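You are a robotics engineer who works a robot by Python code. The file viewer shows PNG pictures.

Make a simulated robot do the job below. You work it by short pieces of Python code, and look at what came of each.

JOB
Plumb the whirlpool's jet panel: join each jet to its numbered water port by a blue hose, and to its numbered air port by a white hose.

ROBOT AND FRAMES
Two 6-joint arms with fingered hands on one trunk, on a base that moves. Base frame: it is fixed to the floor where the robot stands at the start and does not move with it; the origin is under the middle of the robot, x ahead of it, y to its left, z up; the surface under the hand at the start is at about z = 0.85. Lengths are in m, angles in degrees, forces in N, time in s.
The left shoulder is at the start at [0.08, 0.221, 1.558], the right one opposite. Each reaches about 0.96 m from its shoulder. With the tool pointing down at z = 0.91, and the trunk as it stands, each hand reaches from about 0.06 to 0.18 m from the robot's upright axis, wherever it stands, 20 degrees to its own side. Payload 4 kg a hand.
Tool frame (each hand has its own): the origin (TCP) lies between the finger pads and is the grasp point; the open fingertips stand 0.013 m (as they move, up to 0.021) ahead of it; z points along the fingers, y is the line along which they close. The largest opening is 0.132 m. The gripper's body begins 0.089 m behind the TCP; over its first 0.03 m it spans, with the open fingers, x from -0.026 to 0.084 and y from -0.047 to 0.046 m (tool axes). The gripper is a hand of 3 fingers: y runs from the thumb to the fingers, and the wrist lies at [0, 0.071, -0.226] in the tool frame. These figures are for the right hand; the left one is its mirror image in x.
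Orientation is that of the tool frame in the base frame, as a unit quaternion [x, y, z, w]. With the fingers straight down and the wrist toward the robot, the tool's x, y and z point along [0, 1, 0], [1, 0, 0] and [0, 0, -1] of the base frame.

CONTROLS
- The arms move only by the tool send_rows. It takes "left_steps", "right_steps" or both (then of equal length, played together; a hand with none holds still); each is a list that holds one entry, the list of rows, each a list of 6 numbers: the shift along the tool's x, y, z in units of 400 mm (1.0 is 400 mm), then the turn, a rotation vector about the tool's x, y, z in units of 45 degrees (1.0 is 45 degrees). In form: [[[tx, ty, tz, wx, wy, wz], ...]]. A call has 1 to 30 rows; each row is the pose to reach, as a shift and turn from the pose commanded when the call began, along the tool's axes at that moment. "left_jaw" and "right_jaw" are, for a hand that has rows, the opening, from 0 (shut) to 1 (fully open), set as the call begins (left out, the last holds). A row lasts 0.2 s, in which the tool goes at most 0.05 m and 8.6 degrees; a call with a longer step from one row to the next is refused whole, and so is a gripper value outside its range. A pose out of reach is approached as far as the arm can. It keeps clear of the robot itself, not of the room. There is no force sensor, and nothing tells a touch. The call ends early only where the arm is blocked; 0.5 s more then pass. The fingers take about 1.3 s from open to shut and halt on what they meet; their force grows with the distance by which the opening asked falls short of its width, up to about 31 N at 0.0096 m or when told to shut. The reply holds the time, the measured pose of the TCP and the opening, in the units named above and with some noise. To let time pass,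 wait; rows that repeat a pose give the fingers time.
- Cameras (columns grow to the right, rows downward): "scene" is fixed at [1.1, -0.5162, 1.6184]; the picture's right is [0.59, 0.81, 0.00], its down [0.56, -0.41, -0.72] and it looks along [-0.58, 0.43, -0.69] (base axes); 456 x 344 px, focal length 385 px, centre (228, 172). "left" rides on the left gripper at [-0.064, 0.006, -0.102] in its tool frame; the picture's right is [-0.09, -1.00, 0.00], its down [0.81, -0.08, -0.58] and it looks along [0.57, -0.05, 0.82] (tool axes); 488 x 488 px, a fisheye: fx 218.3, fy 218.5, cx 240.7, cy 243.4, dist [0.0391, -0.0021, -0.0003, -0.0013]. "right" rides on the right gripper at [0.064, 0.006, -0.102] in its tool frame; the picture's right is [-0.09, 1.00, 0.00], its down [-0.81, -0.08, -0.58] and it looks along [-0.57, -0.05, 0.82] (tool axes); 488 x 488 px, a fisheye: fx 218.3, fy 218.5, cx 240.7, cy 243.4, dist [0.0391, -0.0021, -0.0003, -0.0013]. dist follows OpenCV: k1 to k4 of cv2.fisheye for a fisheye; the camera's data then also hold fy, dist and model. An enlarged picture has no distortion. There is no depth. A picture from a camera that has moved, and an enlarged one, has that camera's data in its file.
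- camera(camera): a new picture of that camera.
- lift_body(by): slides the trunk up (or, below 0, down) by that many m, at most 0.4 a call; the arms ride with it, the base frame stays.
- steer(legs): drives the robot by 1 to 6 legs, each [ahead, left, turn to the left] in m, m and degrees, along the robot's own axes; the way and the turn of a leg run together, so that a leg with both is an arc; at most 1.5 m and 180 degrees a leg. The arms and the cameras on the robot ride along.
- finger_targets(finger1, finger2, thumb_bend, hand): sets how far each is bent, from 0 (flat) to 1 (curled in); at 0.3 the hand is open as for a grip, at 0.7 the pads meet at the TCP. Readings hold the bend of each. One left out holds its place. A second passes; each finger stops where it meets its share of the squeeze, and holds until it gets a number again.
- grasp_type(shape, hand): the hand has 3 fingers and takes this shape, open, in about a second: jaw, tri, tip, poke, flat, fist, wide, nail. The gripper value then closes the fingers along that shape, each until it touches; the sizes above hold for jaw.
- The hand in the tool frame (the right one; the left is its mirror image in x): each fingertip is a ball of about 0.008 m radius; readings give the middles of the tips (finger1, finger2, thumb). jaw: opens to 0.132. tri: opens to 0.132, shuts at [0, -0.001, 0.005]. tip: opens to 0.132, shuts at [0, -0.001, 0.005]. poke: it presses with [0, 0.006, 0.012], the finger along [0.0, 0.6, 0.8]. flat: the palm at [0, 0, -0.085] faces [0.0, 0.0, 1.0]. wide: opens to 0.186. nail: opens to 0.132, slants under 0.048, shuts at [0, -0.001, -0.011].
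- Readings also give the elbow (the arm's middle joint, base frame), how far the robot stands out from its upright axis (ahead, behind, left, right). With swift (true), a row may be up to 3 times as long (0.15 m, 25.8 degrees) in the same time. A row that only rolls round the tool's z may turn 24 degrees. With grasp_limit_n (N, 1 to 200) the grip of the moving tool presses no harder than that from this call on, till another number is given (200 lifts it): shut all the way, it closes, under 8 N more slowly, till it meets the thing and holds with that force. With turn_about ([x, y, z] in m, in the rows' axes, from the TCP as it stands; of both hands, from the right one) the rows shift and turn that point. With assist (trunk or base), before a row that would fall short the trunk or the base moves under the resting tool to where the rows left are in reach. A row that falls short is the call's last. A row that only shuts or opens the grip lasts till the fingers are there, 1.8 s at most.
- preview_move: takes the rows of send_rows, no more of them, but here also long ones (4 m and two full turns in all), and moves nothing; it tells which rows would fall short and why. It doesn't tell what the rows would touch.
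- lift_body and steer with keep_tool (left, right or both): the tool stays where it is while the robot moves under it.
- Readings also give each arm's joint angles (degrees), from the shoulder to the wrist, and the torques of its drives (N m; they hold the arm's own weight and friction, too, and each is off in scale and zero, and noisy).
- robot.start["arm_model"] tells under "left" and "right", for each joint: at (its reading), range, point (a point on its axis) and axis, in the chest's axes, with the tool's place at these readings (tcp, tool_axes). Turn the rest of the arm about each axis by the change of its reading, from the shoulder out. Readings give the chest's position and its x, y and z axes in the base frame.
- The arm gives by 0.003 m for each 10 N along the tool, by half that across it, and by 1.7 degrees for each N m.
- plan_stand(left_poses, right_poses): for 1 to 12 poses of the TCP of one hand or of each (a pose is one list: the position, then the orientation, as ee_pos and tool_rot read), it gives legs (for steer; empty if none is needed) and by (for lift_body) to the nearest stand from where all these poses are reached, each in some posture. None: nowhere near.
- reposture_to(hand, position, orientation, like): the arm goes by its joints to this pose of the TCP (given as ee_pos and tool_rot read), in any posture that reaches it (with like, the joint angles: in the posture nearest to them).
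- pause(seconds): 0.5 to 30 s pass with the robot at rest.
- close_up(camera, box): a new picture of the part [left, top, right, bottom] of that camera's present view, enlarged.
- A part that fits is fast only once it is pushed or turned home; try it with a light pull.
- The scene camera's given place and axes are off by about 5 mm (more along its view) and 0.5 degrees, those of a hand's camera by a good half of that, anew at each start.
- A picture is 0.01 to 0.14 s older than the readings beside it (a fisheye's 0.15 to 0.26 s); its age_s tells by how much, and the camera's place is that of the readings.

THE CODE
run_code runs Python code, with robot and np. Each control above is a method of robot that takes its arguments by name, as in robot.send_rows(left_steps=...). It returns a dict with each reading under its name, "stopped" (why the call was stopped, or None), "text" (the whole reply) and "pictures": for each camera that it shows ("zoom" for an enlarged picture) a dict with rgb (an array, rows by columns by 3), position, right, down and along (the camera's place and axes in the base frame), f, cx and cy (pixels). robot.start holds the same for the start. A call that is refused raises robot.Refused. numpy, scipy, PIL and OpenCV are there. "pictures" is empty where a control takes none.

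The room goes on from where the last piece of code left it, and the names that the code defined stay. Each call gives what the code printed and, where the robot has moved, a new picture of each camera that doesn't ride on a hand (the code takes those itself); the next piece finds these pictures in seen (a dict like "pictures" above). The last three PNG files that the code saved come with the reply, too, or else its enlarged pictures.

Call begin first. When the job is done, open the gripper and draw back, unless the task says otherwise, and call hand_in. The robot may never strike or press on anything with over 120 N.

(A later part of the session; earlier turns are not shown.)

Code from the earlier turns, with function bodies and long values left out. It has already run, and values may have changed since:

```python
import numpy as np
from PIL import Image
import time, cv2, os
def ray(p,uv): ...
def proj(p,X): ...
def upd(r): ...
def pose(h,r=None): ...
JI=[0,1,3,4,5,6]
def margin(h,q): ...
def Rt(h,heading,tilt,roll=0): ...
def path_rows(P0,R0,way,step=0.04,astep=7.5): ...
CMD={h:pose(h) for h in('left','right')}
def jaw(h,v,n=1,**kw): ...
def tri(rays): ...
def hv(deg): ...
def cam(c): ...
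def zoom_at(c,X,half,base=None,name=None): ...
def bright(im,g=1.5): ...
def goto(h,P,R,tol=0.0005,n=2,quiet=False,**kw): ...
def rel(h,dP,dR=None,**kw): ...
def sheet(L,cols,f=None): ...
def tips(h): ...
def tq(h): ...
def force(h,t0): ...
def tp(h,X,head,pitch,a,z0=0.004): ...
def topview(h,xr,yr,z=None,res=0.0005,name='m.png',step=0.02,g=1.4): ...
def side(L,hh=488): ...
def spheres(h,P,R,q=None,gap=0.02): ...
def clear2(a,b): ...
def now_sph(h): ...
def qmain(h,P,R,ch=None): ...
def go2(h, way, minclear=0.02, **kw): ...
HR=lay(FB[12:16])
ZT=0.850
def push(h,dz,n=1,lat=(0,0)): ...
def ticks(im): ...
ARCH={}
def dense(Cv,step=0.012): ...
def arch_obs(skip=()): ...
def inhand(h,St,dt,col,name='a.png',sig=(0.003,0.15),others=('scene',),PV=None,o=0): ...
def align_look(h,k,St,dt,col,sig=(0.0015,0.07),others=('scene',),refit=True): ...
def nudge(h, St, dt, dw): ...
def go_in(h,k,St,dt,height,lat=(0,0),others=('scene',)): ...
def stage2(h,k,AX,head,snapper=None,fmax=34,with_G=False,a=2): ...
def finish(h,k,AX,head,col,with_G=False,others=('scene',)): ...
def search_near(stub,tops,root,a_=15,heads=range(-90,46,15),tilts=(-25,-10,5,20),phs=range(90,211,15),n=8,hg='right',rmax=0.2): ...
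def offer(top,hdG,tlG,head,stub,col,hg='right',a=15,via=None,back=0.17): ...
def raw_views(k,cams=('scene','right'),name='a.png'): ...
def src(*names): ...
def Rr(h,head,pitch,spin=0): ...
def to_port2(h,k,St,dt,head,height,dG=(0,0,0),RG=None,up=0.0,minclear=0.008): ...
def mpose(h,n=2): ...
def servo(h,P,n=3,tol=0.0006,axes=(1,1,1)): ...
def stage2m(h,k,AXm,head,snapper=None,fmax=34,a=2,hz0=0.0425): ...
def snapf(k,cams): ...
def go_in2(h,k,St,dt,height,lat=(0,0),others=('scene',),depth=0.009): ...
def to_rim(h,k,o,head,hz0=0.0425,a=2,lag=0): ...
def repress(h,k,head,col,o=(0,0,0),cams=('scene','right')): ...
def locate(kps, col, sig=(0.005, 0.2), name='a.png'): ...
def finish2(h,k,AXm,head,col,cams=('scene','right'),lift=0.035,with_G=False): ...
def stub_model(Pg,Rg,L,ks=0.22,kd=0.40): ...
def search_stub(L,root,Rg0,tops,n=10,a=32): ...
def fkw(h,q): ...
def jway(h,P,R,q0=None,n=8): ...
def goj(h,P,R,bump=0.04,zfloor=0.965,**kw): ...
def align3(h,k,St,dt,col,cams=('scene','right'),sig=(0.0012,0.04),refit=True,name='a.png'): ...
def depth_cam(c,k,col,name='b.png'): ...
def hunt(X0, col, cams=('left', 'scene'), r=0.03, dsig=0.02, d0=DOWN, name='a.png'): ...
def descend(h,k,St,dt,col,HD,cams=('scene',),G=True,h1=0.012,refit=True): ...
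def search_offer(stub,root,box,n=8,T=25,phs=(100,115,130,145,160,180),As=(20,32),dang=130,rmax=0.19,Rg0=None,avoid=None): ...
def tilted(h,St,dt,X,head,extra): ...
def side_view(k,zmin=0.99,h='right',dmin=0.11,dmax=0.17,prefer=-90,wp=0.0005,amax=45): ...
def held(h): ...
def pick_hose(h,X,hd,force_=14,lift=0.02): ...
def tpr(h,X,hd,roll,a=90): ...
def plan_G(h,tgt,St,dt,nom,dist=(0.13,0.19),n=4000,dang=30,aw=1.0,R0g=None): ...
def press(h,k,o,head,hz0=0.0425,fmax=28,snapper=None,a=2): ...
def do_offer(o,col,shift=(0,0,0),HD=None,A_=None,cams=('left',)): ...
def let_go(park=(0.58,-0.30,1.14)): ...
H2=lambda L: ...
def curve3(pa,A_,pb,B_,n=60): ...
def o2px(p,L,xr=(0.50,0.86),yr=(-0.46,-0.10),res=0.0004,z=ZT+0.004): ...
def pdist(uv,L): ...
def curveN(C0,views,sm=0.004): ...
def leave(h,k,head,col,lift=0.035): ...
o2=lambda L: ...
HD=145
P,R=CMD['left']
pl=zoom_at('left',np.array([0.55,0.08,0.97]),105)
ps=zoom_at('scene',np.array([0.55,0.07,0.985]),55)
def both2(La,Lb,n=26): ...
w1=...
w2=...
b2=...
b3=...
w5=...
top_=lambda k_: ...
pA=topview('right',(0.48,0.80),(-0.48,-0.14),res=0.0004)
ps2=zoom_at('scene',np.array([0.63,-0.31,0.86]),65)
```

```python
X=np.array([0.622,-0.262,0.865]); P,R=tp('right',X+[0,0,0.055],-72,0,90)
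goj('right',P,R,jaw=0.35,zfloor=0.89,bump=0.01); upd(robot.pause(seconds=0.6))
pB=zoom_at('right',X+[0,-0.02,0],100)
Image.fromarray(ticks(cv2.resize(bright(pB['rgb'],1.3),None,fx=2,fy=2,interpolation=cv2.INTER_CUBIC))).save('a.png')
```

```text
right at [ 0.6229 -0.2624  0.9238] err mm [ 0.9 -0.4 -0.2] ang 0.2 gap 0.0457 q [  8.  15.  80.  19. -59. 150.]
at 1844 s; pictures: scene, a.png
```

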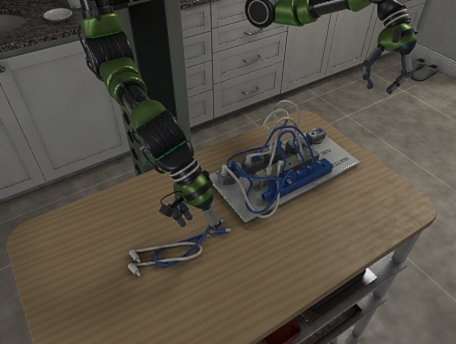

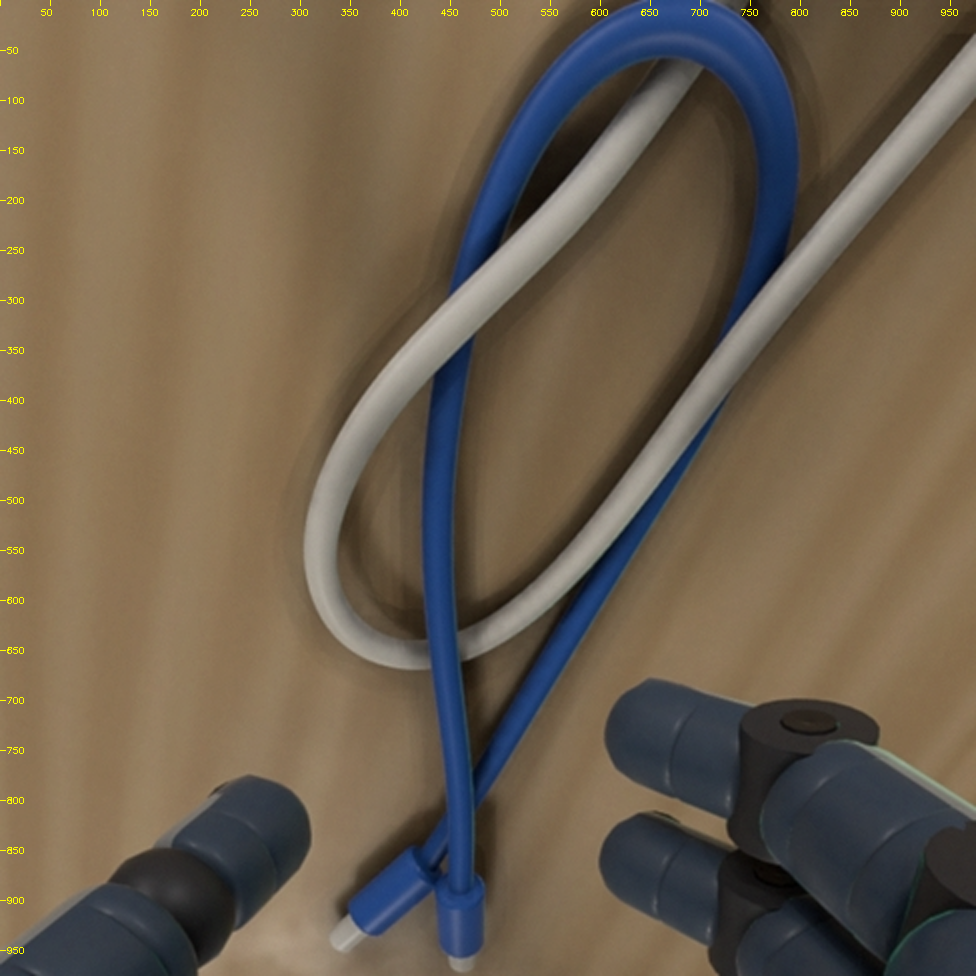

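```python
o2=lambda L:o2px(pA,L,xr=(0.48,0.80),yr=(-0.48,-0.14)); oz=lambda L:np.array([[0.80-v*0.0004,-0.14-u*0.0004,0.86] for u,v in L])
def fit3(LA,LB,LS,n=30,show=None):
    C0=dense(oz(LA)); C0=C0[np.linspace(0,len(C0)-1,n).astype(int)]
    C=curveN(C0,[(pA,o2(LA)),(pB,H2(LB)),(ps2,H2(LS))]); s_=np.r_[0,np.cumsum(np.linalg.norm(np.diff(C,axis=0),axis=1))]
    for i in range(1,n-1):
        t=C[i+1]-C[i-1]; print(i,'%.3f'%s_[i],np.round(C[i],4),round(np.degrees(np.arctan2(t[1],t[0]))))
    return C
CQ=fit3([(170,481),(230,465),(300,439),(370,421),(440,412),(500,414),(545,430),(570,462),(568,500),(540,528),(490,535),(420,523),(340,503),(260,483),(180,458)],
   [(461,890),(458,780),(445,660),(437,540),(445,400),(470,260),(510,160),(570,75),(640,32),(700,30),(755,75),(778,150),(768,250),(720,370),(650,510),(560,660),(480,790),(430,858)],
   [(672,155),(625,200),(570,262),(500,335),(440,387),(380,416),(320,422),(275,400),(263,365),(285,322),(340,292),(430,260),(530,230),(620,203),(688,187)])
print()
CV=fit3([(635,612),(560,570),(490,536),(420,513),(360,488),(320,450),(308,410),(325,375),(365,361),(420,375),(470,412),(520,453),(580,485),(680,530)],
   [(1060,-50),(976,50),(850,200),(740,340),(660,460),(590,555),(520,618),(440,655),(380,648),(335,610),(320,545),(340,460),(390,380),(470,300),(560,210),(630,130),(690,65),(850,-100)],
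   [(125,323),(220,305),(320,290),(410,276),(490,270),(555,277),(588,300),(585,332),(545,360),(480,377),(400,382),(330,391),(240,407),(120,420)])
```

```text
1 0.012 [ 0.6112 -0.2232  0.8603] -75
2 0.023 [ 0.6143 -0.2344  0.8601] -73
3 0.035 [ 0.6181 -0.2456  0.8598] -71
4 0.047 [ 0.6221 -0.2567  0.8595] -72
5 0.059 [ 0.6256 -0.2681  0.8589] -74
6 0.071 [ 0.6288 -0.2795  0.8579] -75
7 0.083 [ 0.6316 -0.2909  0.8563] -79
8 0.095 [ 0.6334 -0.3025  0.8542] -82
9 0.106 [ 0.6348 -0.3141  0.8524] -86
10 0.118 [ 0.6351 -0.3259  0.8514] -91
11 0.130 [ 0.6343 -0.3376  0.8517] -100
12 0.142 [ 0.6311 -0.3491  0.8529] -112
13 0.154 [ 0.6255 -0.3595  0.8542] -131
14 0.165 [ 0.6166 -0.3657  0.8566] -160
15 0.176 [ 0.6057 -0.3667  0.8581] 170
16 0.187 [ 0.5957 -0.362   0.8582] 141
17 0.198 [ 0.5889 -0.3529  0.8574] 114
18 0.210 [ 0.5867 -0.3419  0.8564] 95
19 0.221 [ 0.5868 -0.3306  0.8558] 86
20 0.233 [ 0.5884 -0.3193  0.8553] 81
21 0.244 [ 0.5904 -0.3079  0.855 ] 79
22 0.256 [ 0.593  -0.2965  0.8549] 77
23 0.267 [ 0.5959 -0.2852  0.8547] 76
24 0.279 [ 0.5987 -0.2738  0.8543] 76
25 0.291 [ 0.6016 -0.2624  0.854 ] 76
26 0.303 [ 0.6046 -0.2511  0.8541] 74
27 0.314 [ 0.6079 -0.2399  0.855 ] 72
28 0.326 [ 0.6117 -0.2289  0.8563] 73

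1 0.007 [ 0.5707 -0.3672  0.8602] 62
2 0.015 [ 0.5743 -0.3599  0.8604] 64
3 0.024 [ 0.5783 -0.3518  0.8606] 65
4 0.034 [ 0.5822 -0.3433  0.8606] 66
5 0.043 [ 0.5859 -0.3347  0.8601] 69
6 0.052 [ 0.5888 -0.3258  0.8589] 73
7 0.062 [ 0.5915 -0.3168  0.8571] 73
8 0.072 [ 0.5944 -0.3076  0.8553] 71
9 0.082 [ 0.598  -0.2983  0.8533] 68
10 0.092 [ 0.6021 -0.289   0.8517] 62
11 0.102 [ 0.6073 -0.2806  0.851 ] 52
12 0.113 [ 0.6144 -0.2731  0.8514] 42
13 0.122 [ 0.6221 -0.2672  0.8533] 26
14 0.133 [ 0.6318 -0.2648  0.8556] 3
15 0.143 [ 0.6412 -0.2663  0.8586] -22
16 0.152 [ 0.6491 -0.2716  0.8608] -50
17 0.161 [ 0.6523 -0.2796  0.8618] -75
18 0.170 [ 0.6535 -0.2881  0.8626] -91
19 0.178 [ 0.6521 -0.2964  0.863 ] -103
20 0.187 [ 0.6496 -0.3045  0.863 ] -112
21 0.195 [ 0.6459 -0.3121  0.8621] -121
22 0.204 [ 0.641  -0.319   0.8611] -126
23 0.212 [ 0.6359 -0.3257  0.86  ] -127
24 0.220 [ 0.6309 -0.3322  0.8585] -128
25 0.229 [ 0.626  -0.3385  0.8565] -127
26 0.237 [ 0.6212 -0.3447  0.8545] -126
27 0.245 [ 0.6169 -0.3512  0.853 ] -123
28 0.253 [ 0.6126 -0.3578  0.8513] -123
at 1844 s; pictures: none, as the robot has not moved
```

```python
X=np.array([0.6315,-0.2915,ZT+0.010]); P,R=tp('right',X,-78,0,90)
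go2('right',(P+[0,0,0.025],R),jaw=0.011/0.132,quiet=True)
goto('right',P+[0,0,0.006],R,step=0.012,quiet=True); t0=tq('right')
for i in range(7):
    push('right',0.002); F=force('right',t0)[2]; z=tips('right')[:,2]; print(i,round(float(F),1),np.round(z,4))
    if F>7 and z.mean()<0.8595 or F>14: break
im0=bright(zoom_at('right',X,70)['rgb'],1.3)
jaw('right',0.0,n=8,grasp_limit_n=11); print('closed %.4f'%held('right'),np.round(tips('right'),4))
rel('right',[0,0,0.018],step=0.008); print('lifted %.4f'%held('right'))
Image.fromarray(side([im0,bright(zoom_at('right',pose('right')[0],70)['rgb'],1.3)])).save('a.png')
```

```text
0 2.5 [0.8646 0.864  0.8658]
1 3.0 [0.8622 0.8617 0.8635]
2 4.6 [0.8606 0.8601 0.8616]
3 7.9 [0.8602 0.8598 0.8612]
4 9.7 [0.8604 0.859  0.8614]
5 16.1 [0.8606 0.8609 0.8616]
closed 0.0192 [[ 0.6259 -0.3044  0.86  ]
 [ 0.6167 -0.2825  0.861 ]
 [ 0.64   -0.2892  0.861 ]]
lifted 0.0184
at 1855 s; pictures: scene, a.png
```

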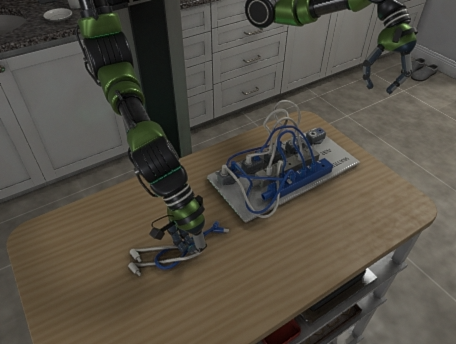

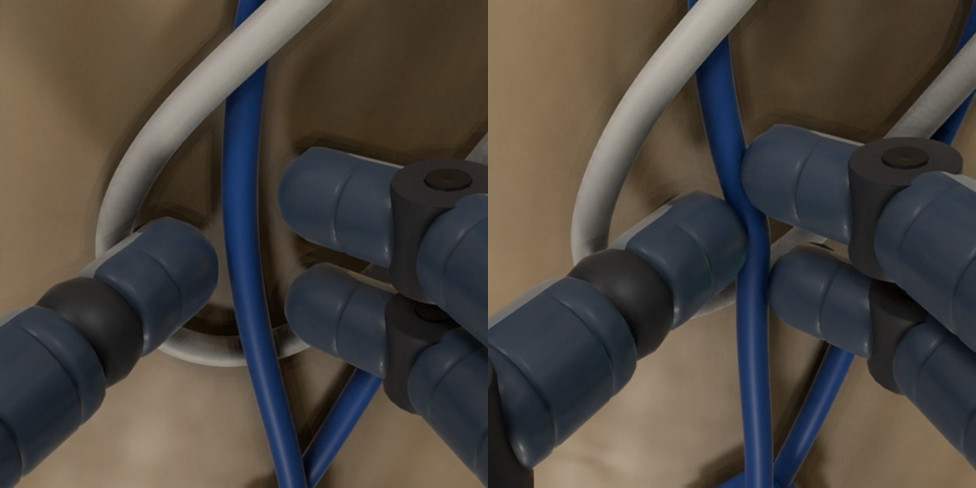

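```python
L=[]
for Pn,Rn in ((np.array([0.635,-0.29,0.94]),Rt('right',-60,0)),(np.array([0.635,-0.29,1.01]),Rt('right',-35,5)),(np.array([0.635,-0.29,1.08]),Rt('right',-15,15))):
    go2('right',(Pn,Rn),step=0.012,astep=4,quiet=True); upd(robot.pause(seconds=0.5)); print('%.4f'%held('right')); L.append(bright(zoom_at('scene',np.array([0.62,-0.31,0.94]),80)['rgb'],1.3))
Image.fromarray(sheet(L+[cv2.resize(bright(zoom_at('right',np.array([0.62,-0.33,0.92]),120)['rgb'],1.3),(456,344))],2)).save('a.png')
```

```text
0.0183
0.0183
0.0180
at 1863 s; pictures: scene, a.png
```

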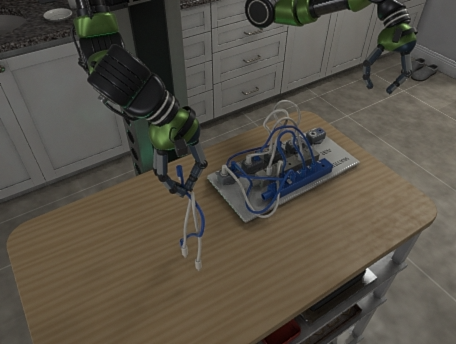

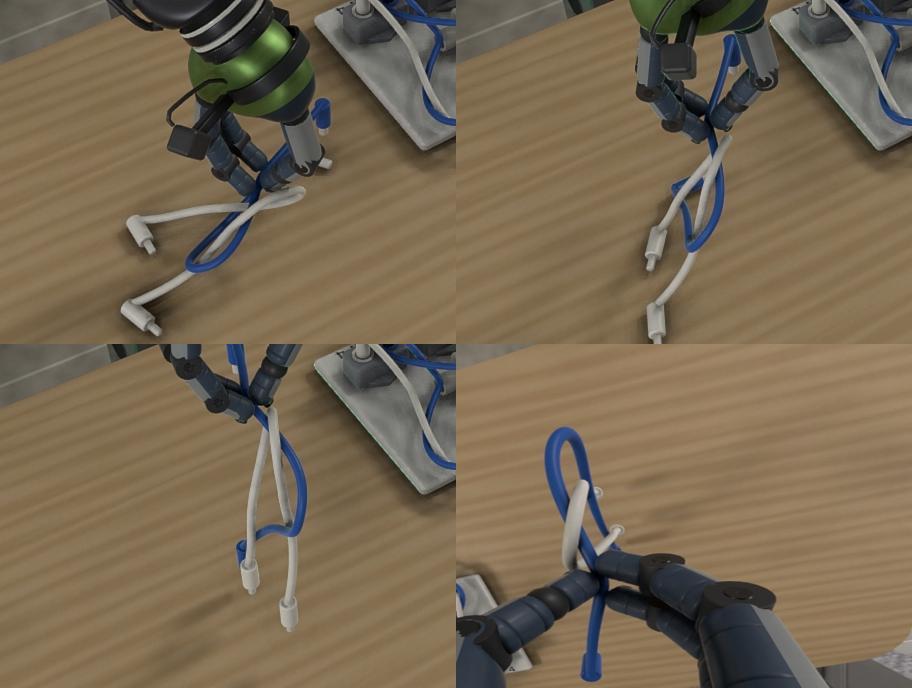

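```python
L=[]
for Pn,Rn in ((np.array([0.60,-0.29,1.085]),Rt('right',-45,-12)),(np.array([0.59,-0.29,1.09]),Rt('right',-55,-32)),(np.array([0.59,-0.29,1.095]),Rt('right',-55,-50))):
    q=qmain('right',Pn,Rn); print(np.round(q),round(margin('right',q)))
    go2('right',(Pn,Rn),step=0.012,astep=4,quiet=True); upd(robot.pause(seconds=1.0)); print('%.4f'%held('right')); L.append(bright(zoom_at('scene',np.array([0.60,-0.31,0.97]),80)['rgb'],1.3))
Image.fromarray(sheet(L+[cv2.resize(bright(cam('right')['rgb'],1.3),(456,344))],2)).save('a.png')
```

```text
[  17.   27.    0.   89.   41. -100.  136.] 15
0.0176
[  22.   31.    0.   78.   51. -101.  149.] 14
0.0176
[  25.   38.    0.   58.   61. -104.  152.] 11
0.0176
at 1872 s; pictures: scene, a.png
```

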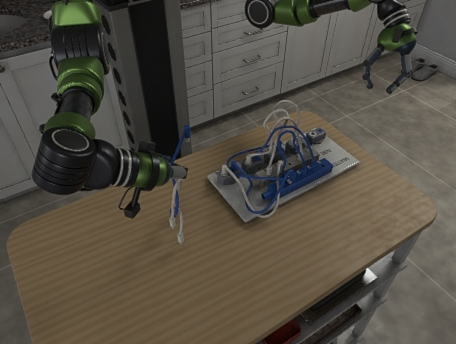

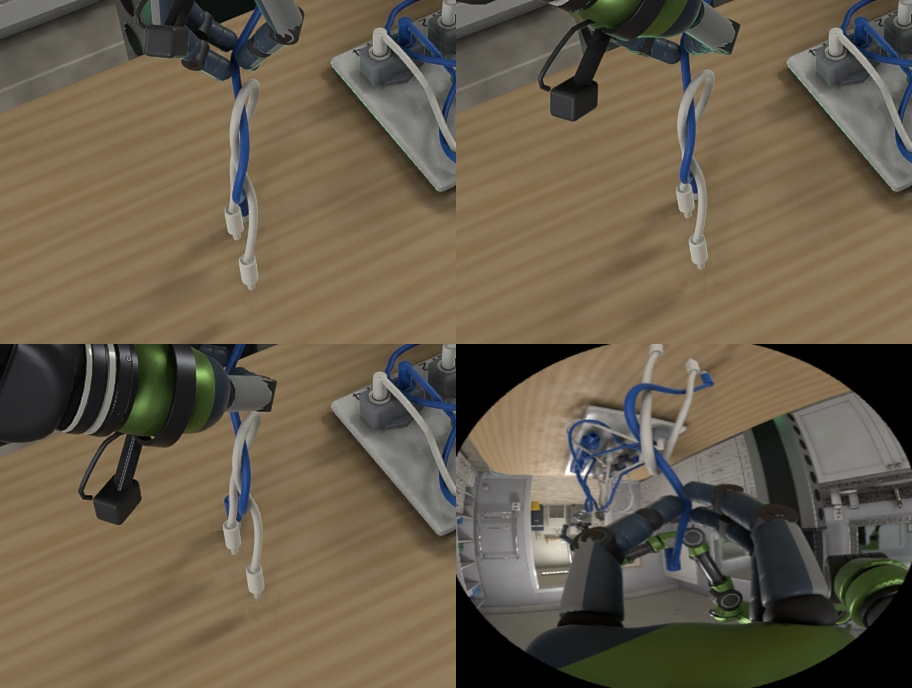

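```python
Pg,Rg=pose('right')
pr=zoom_at('right',Pg+[0,0,-0.09],110); s2=zoom_at('scene',Pg+[0,0,-0.09],45)
Image.fromarray(ticks(cv2.resize(bright(pr['rgb'],1.3),None,fx=2,fy=2,interpolation=cv2.INTER_CUBIC))).save('a.png')
Image.fromarray(ticks(cv2.resize(bright(s2['rgb'],1.3),None,fx=2,fy=2,interpolation=cv2.INTER_CUBIC))).save('b.png')
```

```text
at 1872 s; pictures: a.png, b.png
```

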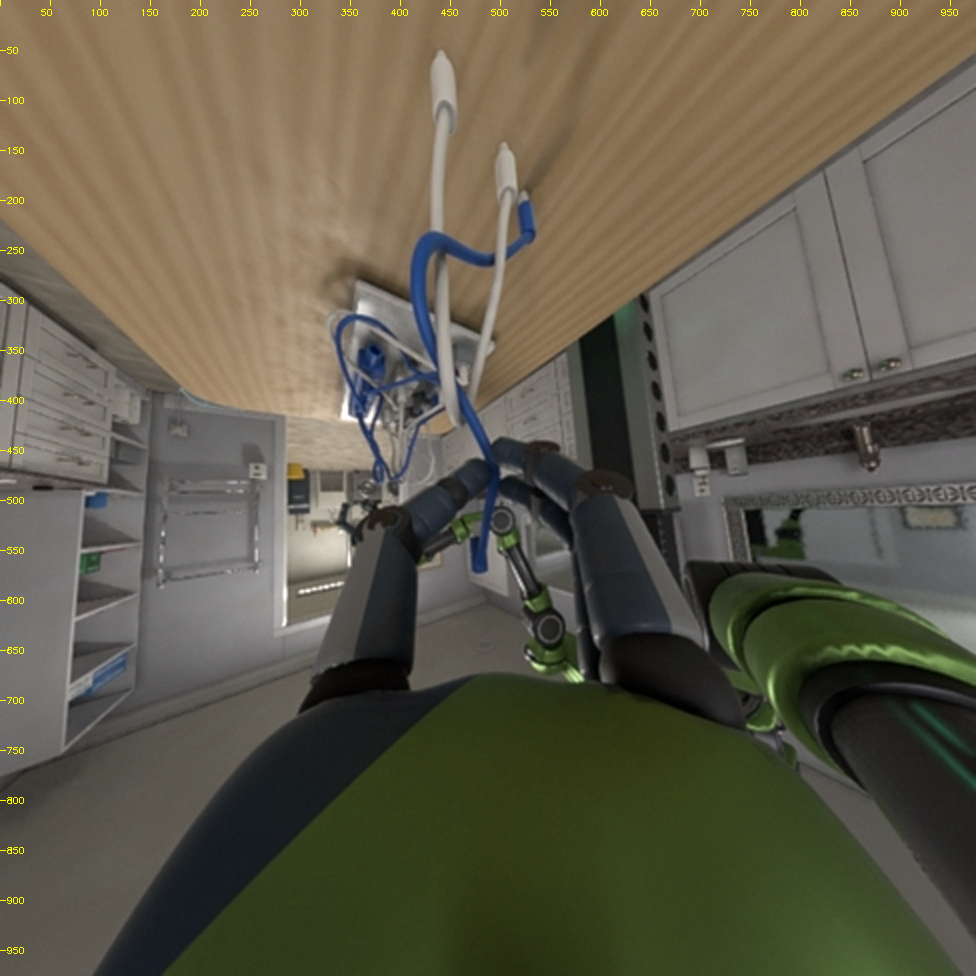

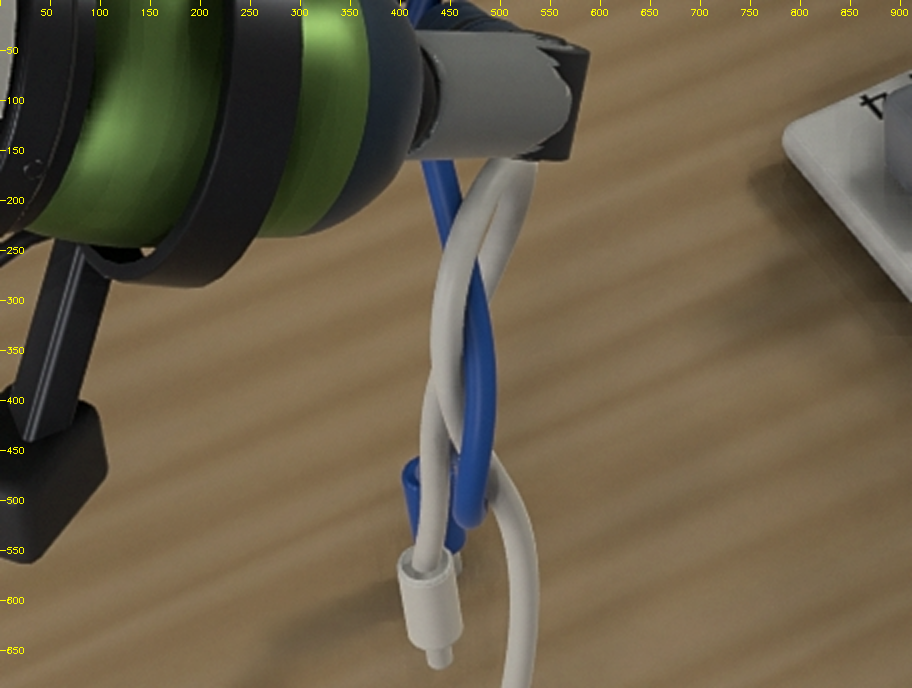

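```python
ao=arch_obs()
for z in (1.13,1.17):
  for Pn in (np.array([0.60,-0.29,z]),np.array([0.64,-0.27,z])):
    for hd,tl in ((-55,-50),(-65,-50),(-65,-40)):
        q=qmain('right',Pn,Rt('right',hd,tl))
        if q is None: print(Pn,hd,tl,None); continue
        X=Pn+0.035*hv(hd+180)+[0,0,-0.06]; r=[]
        for lh,lt in ((-55,60),(-55,75),(-40,75)):
            Rl=Rt('left',lh,lt); ql=qmain('left',X,Rl); q2=qmain('left',X+[-0.03,0.04,0.15],Rl)
            r.append(None if ql is None or q2 is None else (round(margin('left',ql)),round(margin('left',q2)),round(float(clear2(spheres('left',X,Rl,ql,0.03),ao)),3),round(float(clear2(spheres('left',X,Rl,ql,0.03),spheres('right',Pn,Rt('right',hd,tl),q,0))),3)))
        print(Pn,hd,tl,round(margin('right',q)),r)
```

```text
[ 0.6  -0.29  1.13] -55 -50 10 [(43, 29, 0.089, 0.032), (50, 40, 0.041, 0.031), (70, 40, 0.077, 0.035)]
[ 0.6  -0.29  1.13] -65 -50 9 [(43, 28, 0.087, 0.034), (49, 39, 0.037, 0.033), (69, 40, 0.073, 0.033)]
[ 0.6  -0.29  1.13] -65 -40 10 [(43, 28, 0.087, 0.034), (49, 39, 0.037, 0.033), (69, 40, 0.073, 0.035)]
[ 0.64 -0.27  1.13] -55 -50 15 [(41, 27, 0.07, 0.032), (46, 37, 0.019, 0.031), (66, 44, 0.05, 0.035)]
[ 0.64 -0.27  1.13] -65 -50 11 [(41, 26, 0.068, 0.034), (46, 36, 0.017, 0.033), (65, 45, 0.046, 0.033)]
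[ 0.64 -0.27  1.13] -65 -40 11 [(41, 26, 0.068, 0.034), (46, 36, 0.017, 0.033), (65, 45, 0.046, 0.035)]
[ 0.6  -0.29  1.17] -55 -50 7 [(41, 26, 0.124, 0.032), (48, 37, 0.072, 0.031), (64, 36, 0.106, 0.035)]
[ 0.6  -0.29  1.17] -65 -50 4 [(40, 26, 0.122, 0.034), (48, 37, 0.069, 0.033), (64, 36, 0.103, 0.033)]
[ 0.6  -0.29  1.17] -65 -40 6 [(40, 26, 0.122, 0.034), (48, 37, 0.069, 0.033), (64, 36, 0.103, 0.035)]
[ 0.64 -0.27  1.17] -55 -50 12 [(38, 24, 0.107, 0.032), (45, 35, 0.056, 0.031), (64, 40, 0.08, 0.035)]
[ 0.64 -0.27  1.17] -65 -50 6 [(38, 24, 0.105, 0.034), (44, 34, 0.054, 0.033), (63, 41, 0.077, 0.033)]
[ 0.64 -0.27  1.17] -65 -40 7 [(38, 24, 0.105, 0.034), (44, 34, 0.054, 0.033), (63, 41, 0.077, 0.035)]
at 1872 s; pictures: none, as the robot has not moved
```

```python
go2('right',(np.array([0.62,-0.28,1.16]),Rt('right',-55,-50)),step=0.012,astep=4)
Pg,Rg=pose('right'); X=Pg+0.035*hv(125)+[0,0,-0.06]
for a in (50,60,70):
    for up in (0,0.15):
        P,R=tp('left',X+[0,0,up],125,90,a); q=qmain('left',P,R); print(a,up,None if q is None else (np.round(q[JI]),round(margin('left',q)),round(float(clear2(spheres('left',P,R,q,0.03),ao)),3)))
W=[tp('left',[0.60,0.20,1.20],120,90,45),tp('left',[0.57,0.0,1.22],125,90,55),tp('left',X+0.08*hv(125)+[0,0,0.03],125,90,60)]
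for P,R in path_rows(*CMD['left'],W,0.04,10): q=qmain('left',P,R); print(round(float(clear2(spheres('left',P,R,q,0.03),ao)),3),round(margin('left',q)),end=' | ')
```

```text
right at [ 0.6194 -0.2794  1.1592] err mm [-0.6  0.6 -0.8] ang 0.3 gap 0.0 q [  22.   43.   61.   63. -105.  159.]
50 0 (array([-46.,  22.,  85., -38., -60., -75.]), 55, 0.149)
50 0.15 (array([-46.,  31.,  98., -33., -77., -89.]), 38, 0.241)
60 0 (array([-45.,  18.,  86., -43., -50., -65.]), 61, 0.141)
60 0.15 (array([-45.,  26., 101., -34., -68., -81.]), 46, 0.228)
70 0 (array([-45.,  15.,  85., -52., -40., -50.]), 62, 0.136)
70 0.15 (array([-45.,  21., 102., -37., -57., -72.]), 45, 0.212)
0.167 16 | 0.162 22 | 0.162 27 | 0.17 25 | 0.158 22 | 0.149 20 | 0.14 19 | 0.136 18 | 0.137 18 | 0.145 18 | 0.136 20 | 0.126 23 | 0.117 27 | 0.114 31 | 0.116 36 | 0.124 41 |
at 1874 s; pictures: scene
```

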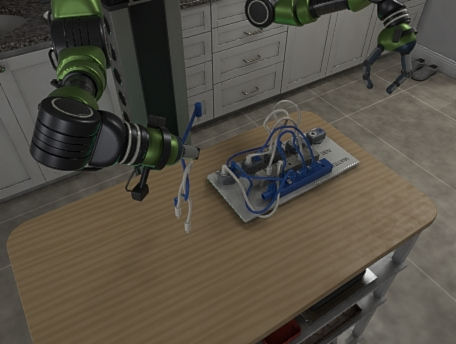

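```python
W[-1]=tp('left',X+0.09*hv(125)+[0,0,0.0],125,90,65)
go2('left',W,step=0.03,astep=6,jaw=0.45); upd(robot.pause(seconds=1.0))
pl=zoom_at('left',X+[0,0,0.0],110); s2=zoom_at('scene',Pg+[0,0,-0.07],60); pr=zoom_at('right',Pg+[0,0,-0.04],110)
for n,p_ in(('a',pl),('b',s2),('c',pr)): Image.fromarray(ticks(cv2.resize(bright(p_['rgb'],1.2),None,fx=2,fy=2,interpolation=cv2.INTER_CUBIC))).save(n+'.png')
```

```text
left at [ 0.5433 -0.1766  1.1006] err mm [-2.3 -2.6 -0.3] ang 0.4 gap 0.0586 q [-43.   2. 104. -42. -46. -64.]
at 1881 s; pictures: scene, a.png, b.png, c.png
```

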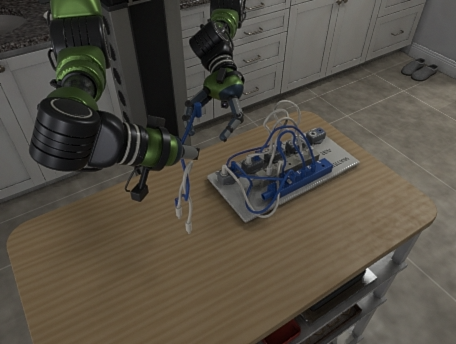

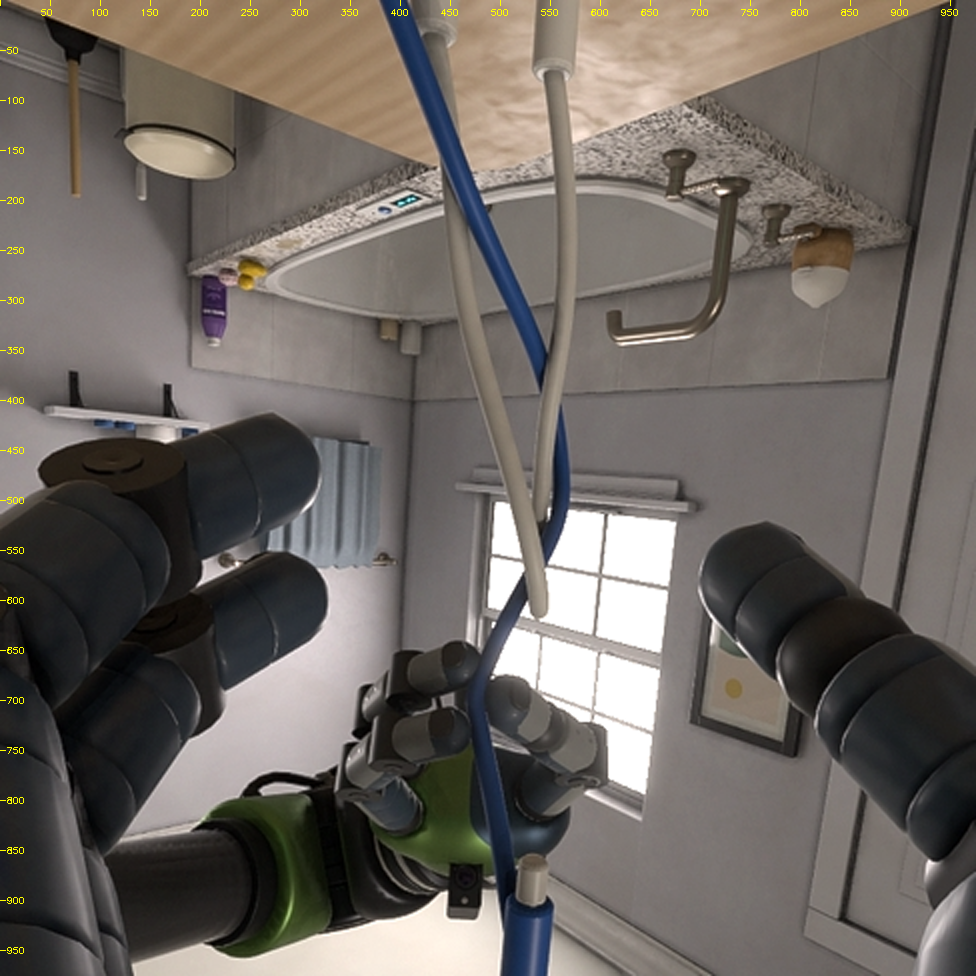

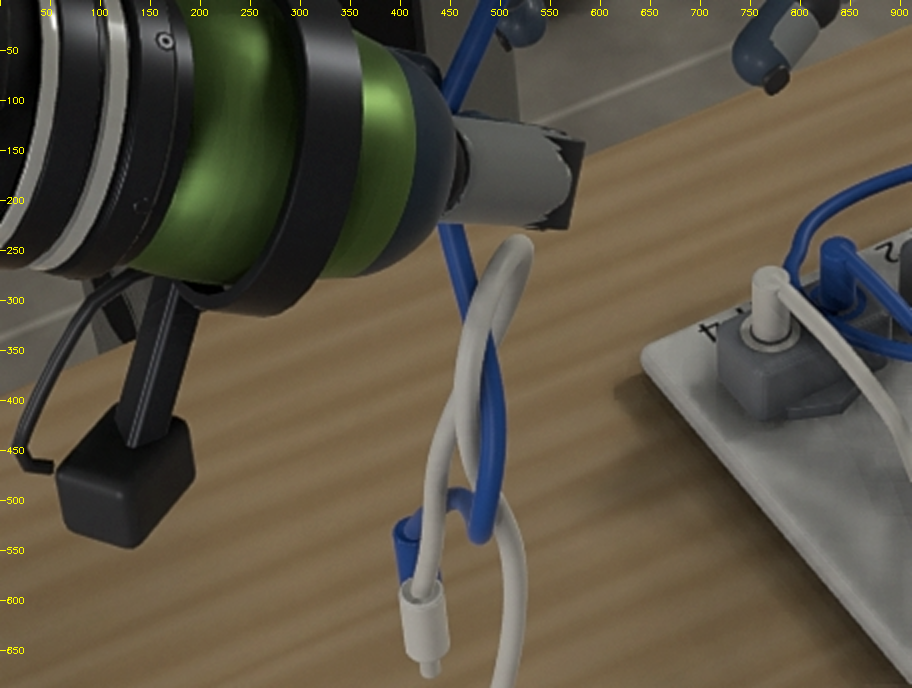

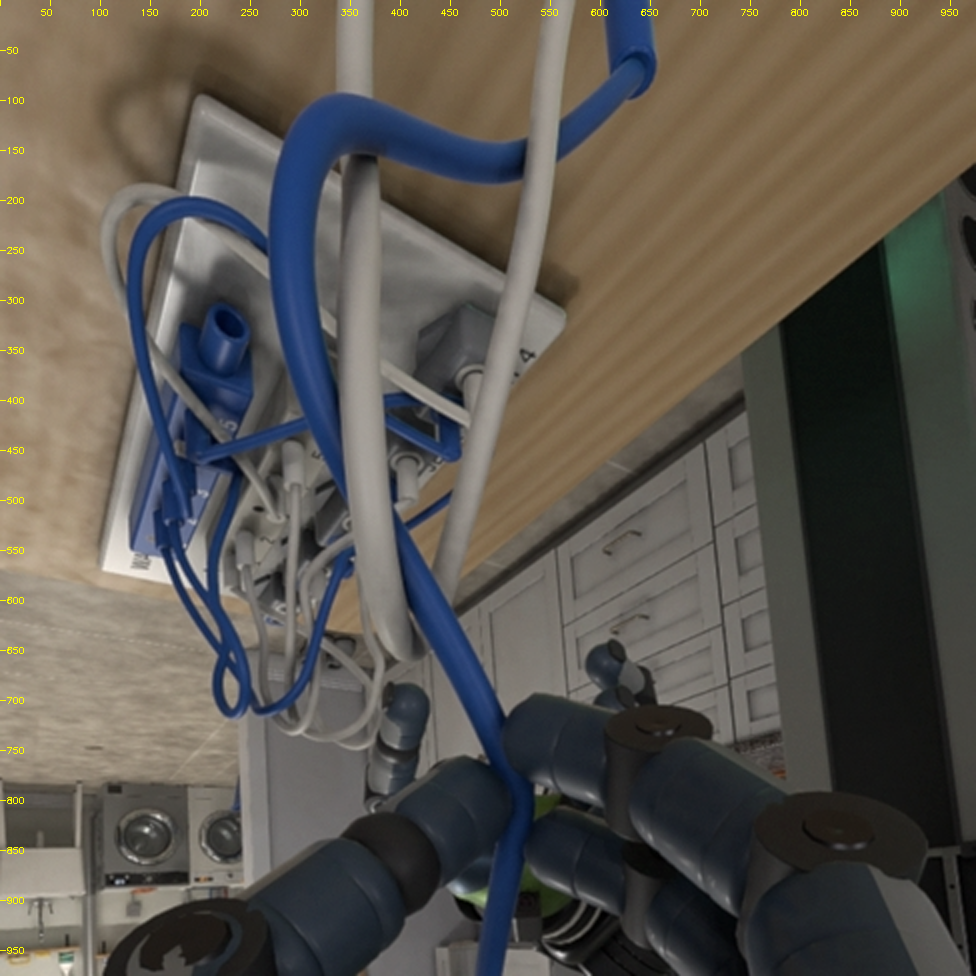

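```python
Vl=H2([(437,35),(450,200),(470,340),(505,460),(530,550),(539,610),(541,520),(555,380),(567,250),(557,75)])
Vs=H2([(423,595),(437,470),(460,400),(500,320),(522,265),(515,247),(490,280),(468,350),(467,430),(490,490),(512,560),(505,688),(495,760)])
Vr=H2([(566,-100),(558,0),(535,200),(500,370),(460,530),(440,600),(415,655),(392,640),(372,550),(362,400),(360,200),(355,0),(352,-300)])
a0=tri([ray(pl,(437/2,35/2)),ray(s2,(423/2,595/2))]); a1=tri([ray(pl,(539/2,605/2)),ray(s2,(515/2,247/2)),ray(pr,(410/2,652/2))]); print(a0,a1,Pg)
u=hv(125)
C0=np.array([a0[0],0.5*(a0[0]+a1[0])+0.015*u,a1[0]+0.015*u-[0,0,0.012],a1[0],a1[0]-0.018*u-[0,0,0.012],a1[0]-0.025*u-[0,0,0.06],a1[0]-0.02*u-[0,0,0.14]]); C0=dense(C0); C0=C0[np.linspace(0,len(C0)-1,30).astype(int)]
CV=curveN(C0,[(pl,Vl),(s2,Vs),(pr,Vr)])
for c in CV: print(np.round(c,4),'along %.3f side %.3f up %.3f'%((c-Pg)@u,(c-Pg)@hv(215),(c-Pg)[2]))
qn=tri([ray(pl,(533/2,860/2)),ray(cam('scene'),(197,113))]); print('near plug tip',qn,qn[0]-Pg)
```

```text
(array([ 0.5934, -0.2857,  0.9707]), [0.4, 0.4]) (array([ 0.6301, -0.2655,  1.1245]), [0.6, 0.5, 1.0]) [ 0.6194 -0.2794  1.1592]
[ 0.5932 -0.2858  0.9707] along 0.010 side 0.025 up -0.189
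[ 0.5945 -0.2847  0.981 ] along 0.010 side 0.023 up -0.178
[ 0.5959 -0.2837  0.9914] along 0.010 side 0.022 up -0.168
[ 0.5974 -0.2828  1.0018] along 0.010 side 0.020 up -0.157
[ 0.599  -0.2819  1.0121] along 0.010 side 0.018 up -0.147
[ 0.6006 -0.2807  1.0225] along 0.010 side 0.016 up -0.137
[ 0.6021 -0.2788  1.0328] along 0.010 side 0.014 up -0.126
[ 0.6038 -0.2764  1.0429] along 0.011 side 0.011 up -0.116
[ 0.6052 -0.2732  1.0529] along 0.013 side 0.008 up -0.106
[ 0.6064 -0.2689  1.0625] along 0.016 side 0.005 up -0.097
[ 0.6076 -0.2643  1.072 ] along 0.019 side 0.001 up -0.087
[ 0.6091 -0.2601  1.0816] along 0.022 side -0.003 up -0.078
[ 0.6112 -0.2571  1.0914] along 0.023 side -0.006 up -0.068
[ 0.6146 -0.256   1.1012] along 0.022 side -0.009 up -0.058
[ 0.6191 -0.2587  1.1103] along 0.017 side -0.012 up -0.049
[ 0.6247 -0.2623  1.1185] along 0.011 side -0.014 up -0.041
[ 0.6316 -0.2665  1.1248] along 0.004 side -0.017 up -0.034
[ 0.6378 -0.273   1.1196] along -0.005 side -0.019 up -0.040
[ 0.6425 -0.2803  1.1136] along -0.014 side -0.018 up -0.046
[ 0.6457 -0.287   1.1063] along -0.021 side -0.017 up -0.053
[ 0.6476 -0.2913  1.0965] along -0.026 side -0.016 up -0.063
[ 0.6474 -0.2915  1.0853] along -0.026 side -0.016 up -0.074
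[ 0.6462 -0.2895  1.0743] along -0.024 side -0.016 up -0.085
[ 0.6447 -0.287   1.0633] along -0.021 side -0.016 up -0.096
[ 0.6433 -0.2849  1.0524] along -0.018 side -0.016 up -0.107
[ 0.6421 -0.283   1.0415] along -0.016 side -0.017 up -0.118
[ 0.6412 -0.2814  1.0307] along -0.014 side -0.017 up -0.128
[ 0.6407 -0.2812  1.0198] along -0.014 side -0.016 up -0.139
[ 0.6406 -0.2823  1.0088] along -0.015 side -0.016 up -0.150
[ 0.6407 -0.2839  0.9979] along -0.016 side -0.015 up -0.161
near plug tip (array([ 0.5902, -0.2183,  1.1851]), [7.2, 7.2]) [-0.0292  0.0611  0.0259]
at 1881 s; pictures: none, as the robot has not moved
```

```python
Xv=np.array([0.6122,-0.2566,1.094]); HDv=125
P,R=tp('left',Xv-0.003*u,HDv,90,72)
go2('left',(P+0.035*u,R),step=0.015,jaw=0.022/0.132,minclear=0.01,quiet=True); upd(robot.pause(seconds=0.5))
p1=zoom_at('left',Xv,70); im1=bright(p1['rgb'],1.2)
for uv in proj(p1,CV): cv2.circle(im1,tuple(np.round(uv).astype(int)),2,(255,0,0),-1)
goto('left',P,R,step=0.008); print(tips('left'),clear2(now_sph('left'),now_sph('right')))
p2=zoom_at('left',Xv,70); im2=bright(p2['rgb'],1.2)
Image.fromarray(side([im1,im2,bright(zoom_at('scene',Xv,40)['rgb'],1.2)])).save('a.png')
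```

```text
left at [ 0.6115 -0.2552  1.0943] err [-0.2  0.7 -0.9] ang 0.2 q [-44.  16.  81. -57. -37. -43.]
[[ 0.5973 -0.2671  1.0813]
 [ 0.6005 -0.2729  1.1036]
 [ 0.6299 -0.2475  1.0937]] 0.025838661281887467
at 1886 s; pictures: scene, a.png
```

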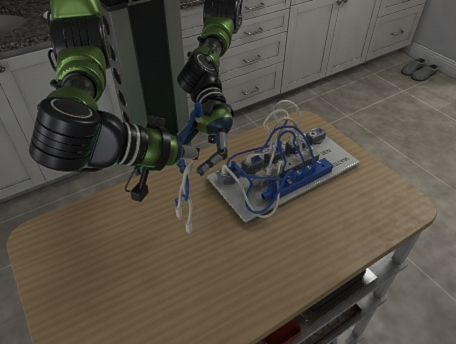

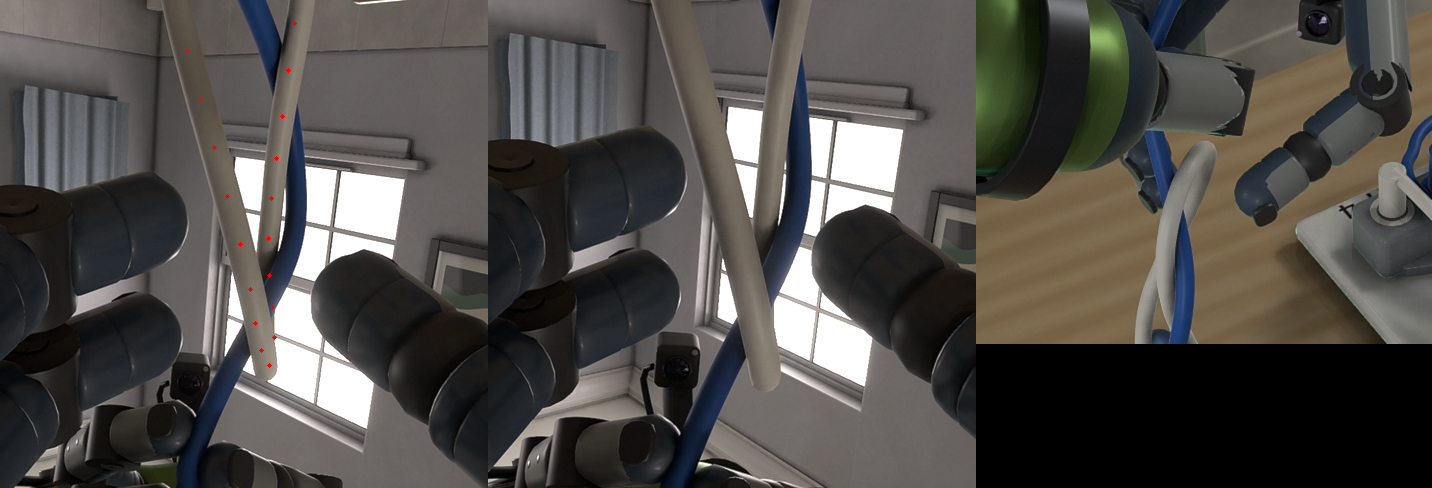

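```python
jaw('left',0.0,n=8,grasp_limit_n=9); print('left %.4f'%held('left'))
L=[]
Pg=CMD['right'][0].copy()
for dP,hd,tl in (([-0.005,-0.04,-0.005],-55,-42),([-0.02,-0.10,-0.02],-55,-28)):
    go2('right',(Pg+dP,Rt('right',hd,tl)),step=0.008,astep=3,minclear=0.01,quiet=True); upd(robot.pause(seconds=0.5)); print('%.4f %.4f'%(held('left'),held('right')))
    L+=[bright(zoom_at('scene',Xv+[0,-0.04,-0.03],65)['rgb'],1.2)]
Image.fromarray(side(L+[bright(zoom_at('left',Xv+[0,-0.03,-0.04],130)['rgb'],1.2)])).save('a.png')
```

```text
left 0.0183
0.0181 0.0168
0.0176 0.0160
at 1894 s; pictures: scene, a.png
```

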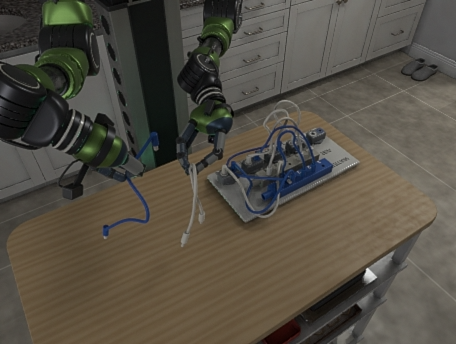

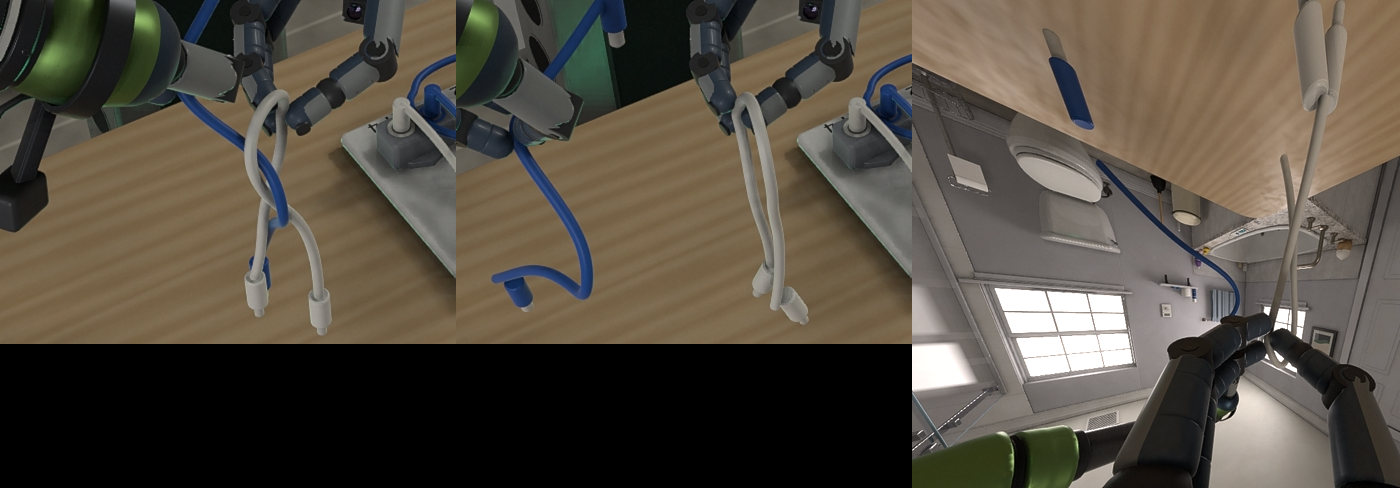

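```python
go2('right',(np.array([0.60,-0.47,1.20]),Rt('right',-45,0)),step=0.012,astep=3); print('%.4f'%held('right'))
W=[tp('left',[0.53,-0.22,1.06],125,90,68),tp('left',[0.535,-0.23,1.02],125,90,64),tp('left',[0.56,-0.275,0.965],125,90,55),tp('left',[0.585,-0.32,0.915],125,90,45)]
for P,R in W:
    q=qmain('left',P,R); sl=spheres('left',P,R,q,0.03); print(np.round(q[JI]),round(margin('left',q)),round(float(clear2(sl,ao)),3),round(float((sl[0][:,2]-sl[1]).min()),3),round(float(clear2(sl,now_sph('right'))),3))
```

```text
right at [ 0.6011 -0.4701  1.2028] err mm [ 1.1 -0.1  2.8] ang 0.4 gap 0.0 q [  32.   39.   90.   43. -112.  125.]
0.0160
[-48.   4.  93. -55. -43. -46.] 54 0.108 1.016 0.173
[-49.   7.  86. -57. -43. -45.] 58 0.081 0.985 0.169
[-50.  19.  65. -58. -44. -44.] 57 0.072 0.943 0.14
[-52.  41.  25. -67. -41. -32.] 23 0.102 0.895 0.124
at 1899 s; pictures: scene
```

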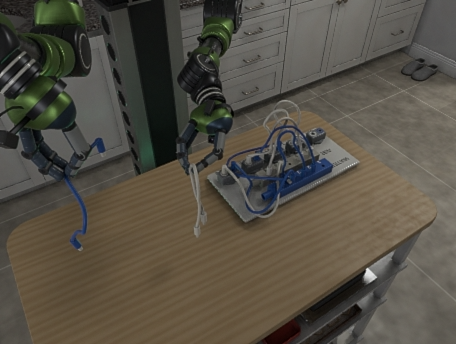

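```python
L=[]
go2('left',W[:2],step=0.012,astep=4,quiet=True); L.append(bright(zoom_at('scene',np.array([0.55,-0.26,0.92]),70)['rgb'],1.2))
go2('left',W[2:],step=0.01,astep=4); upd(robot.pause(seconds=0.5)); L.append(bright(zoom_at('scene',np.array([0.55,-0.26,0.92]),70)['rgb'],1.2))
Image.fromarray(side(L+[bright(cam('left')['rgb'],1.2)])).save('a.png')
```

```text
left at [ 0.5824 -0.3163  0.9194] err mm [-1.   1.4  1.6] ang 0.4 gap 0.0001 q [-52.  38.  31. -64. -43. -37.]
at 1909 s; pictures: scene, a.png
```

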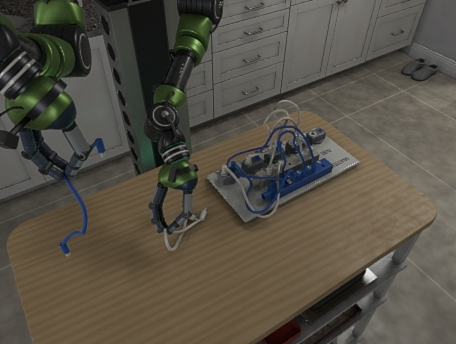

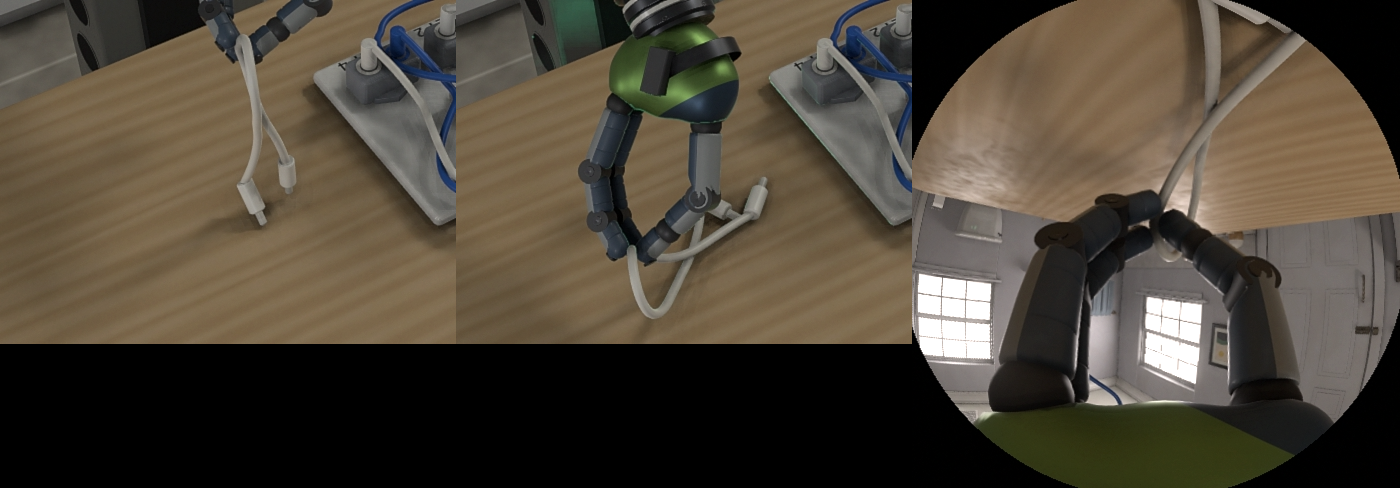

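```python
jaw('left',0.25,n=5); upd(robot.pause(seconds=0.5))
P,R=CMD['left']
go2('left',[(P-0.03*R[:,2]+[0,0,0.02],R),tp('left',[0.55,-0.24,1.06],125,90,50)],step=0.015,astep=4)
Image.fromarray(bright(zoom_at('scene',np.array([0.57,-0.28,0.88]),70)['rgb'],1.2)).save('a.png')
W=[tp('left',[0.55,-0.12,1.18],125,90,50),tp('left',[0.58,0.05,1.21],122,90,48),tp('left',[0.62,0.22,1.18],118,90,42),tp('left',[0.66,0.30,1.06],114,90,35)]
print(min(float(clear2(spheres('left',P,R,qmain('left',P,R),0.03),ao)) for P,R in path_rows(*CMD['left'],W,0.04,10)))
go2('left',W,step=0.03,astep=6); print('%.4f'%held('right'))
```

```text
left at [ 0.5475 -0.2376  1.0637] err mm [-0.7 -0.1  1.1] ang 0.2 gap 0.0332 q [-49.  14.  91. -42. -60. -71.]
0.12673392430619326
left at [0.6602 0.304  1.0644] err mm [1.1 1.9 1.1] ang 0.4 gap 0.0332 q [  21.   19.   92.   27.  -66. -165.]
0.0160
at 1920 s; pictures: scene, a.png
```

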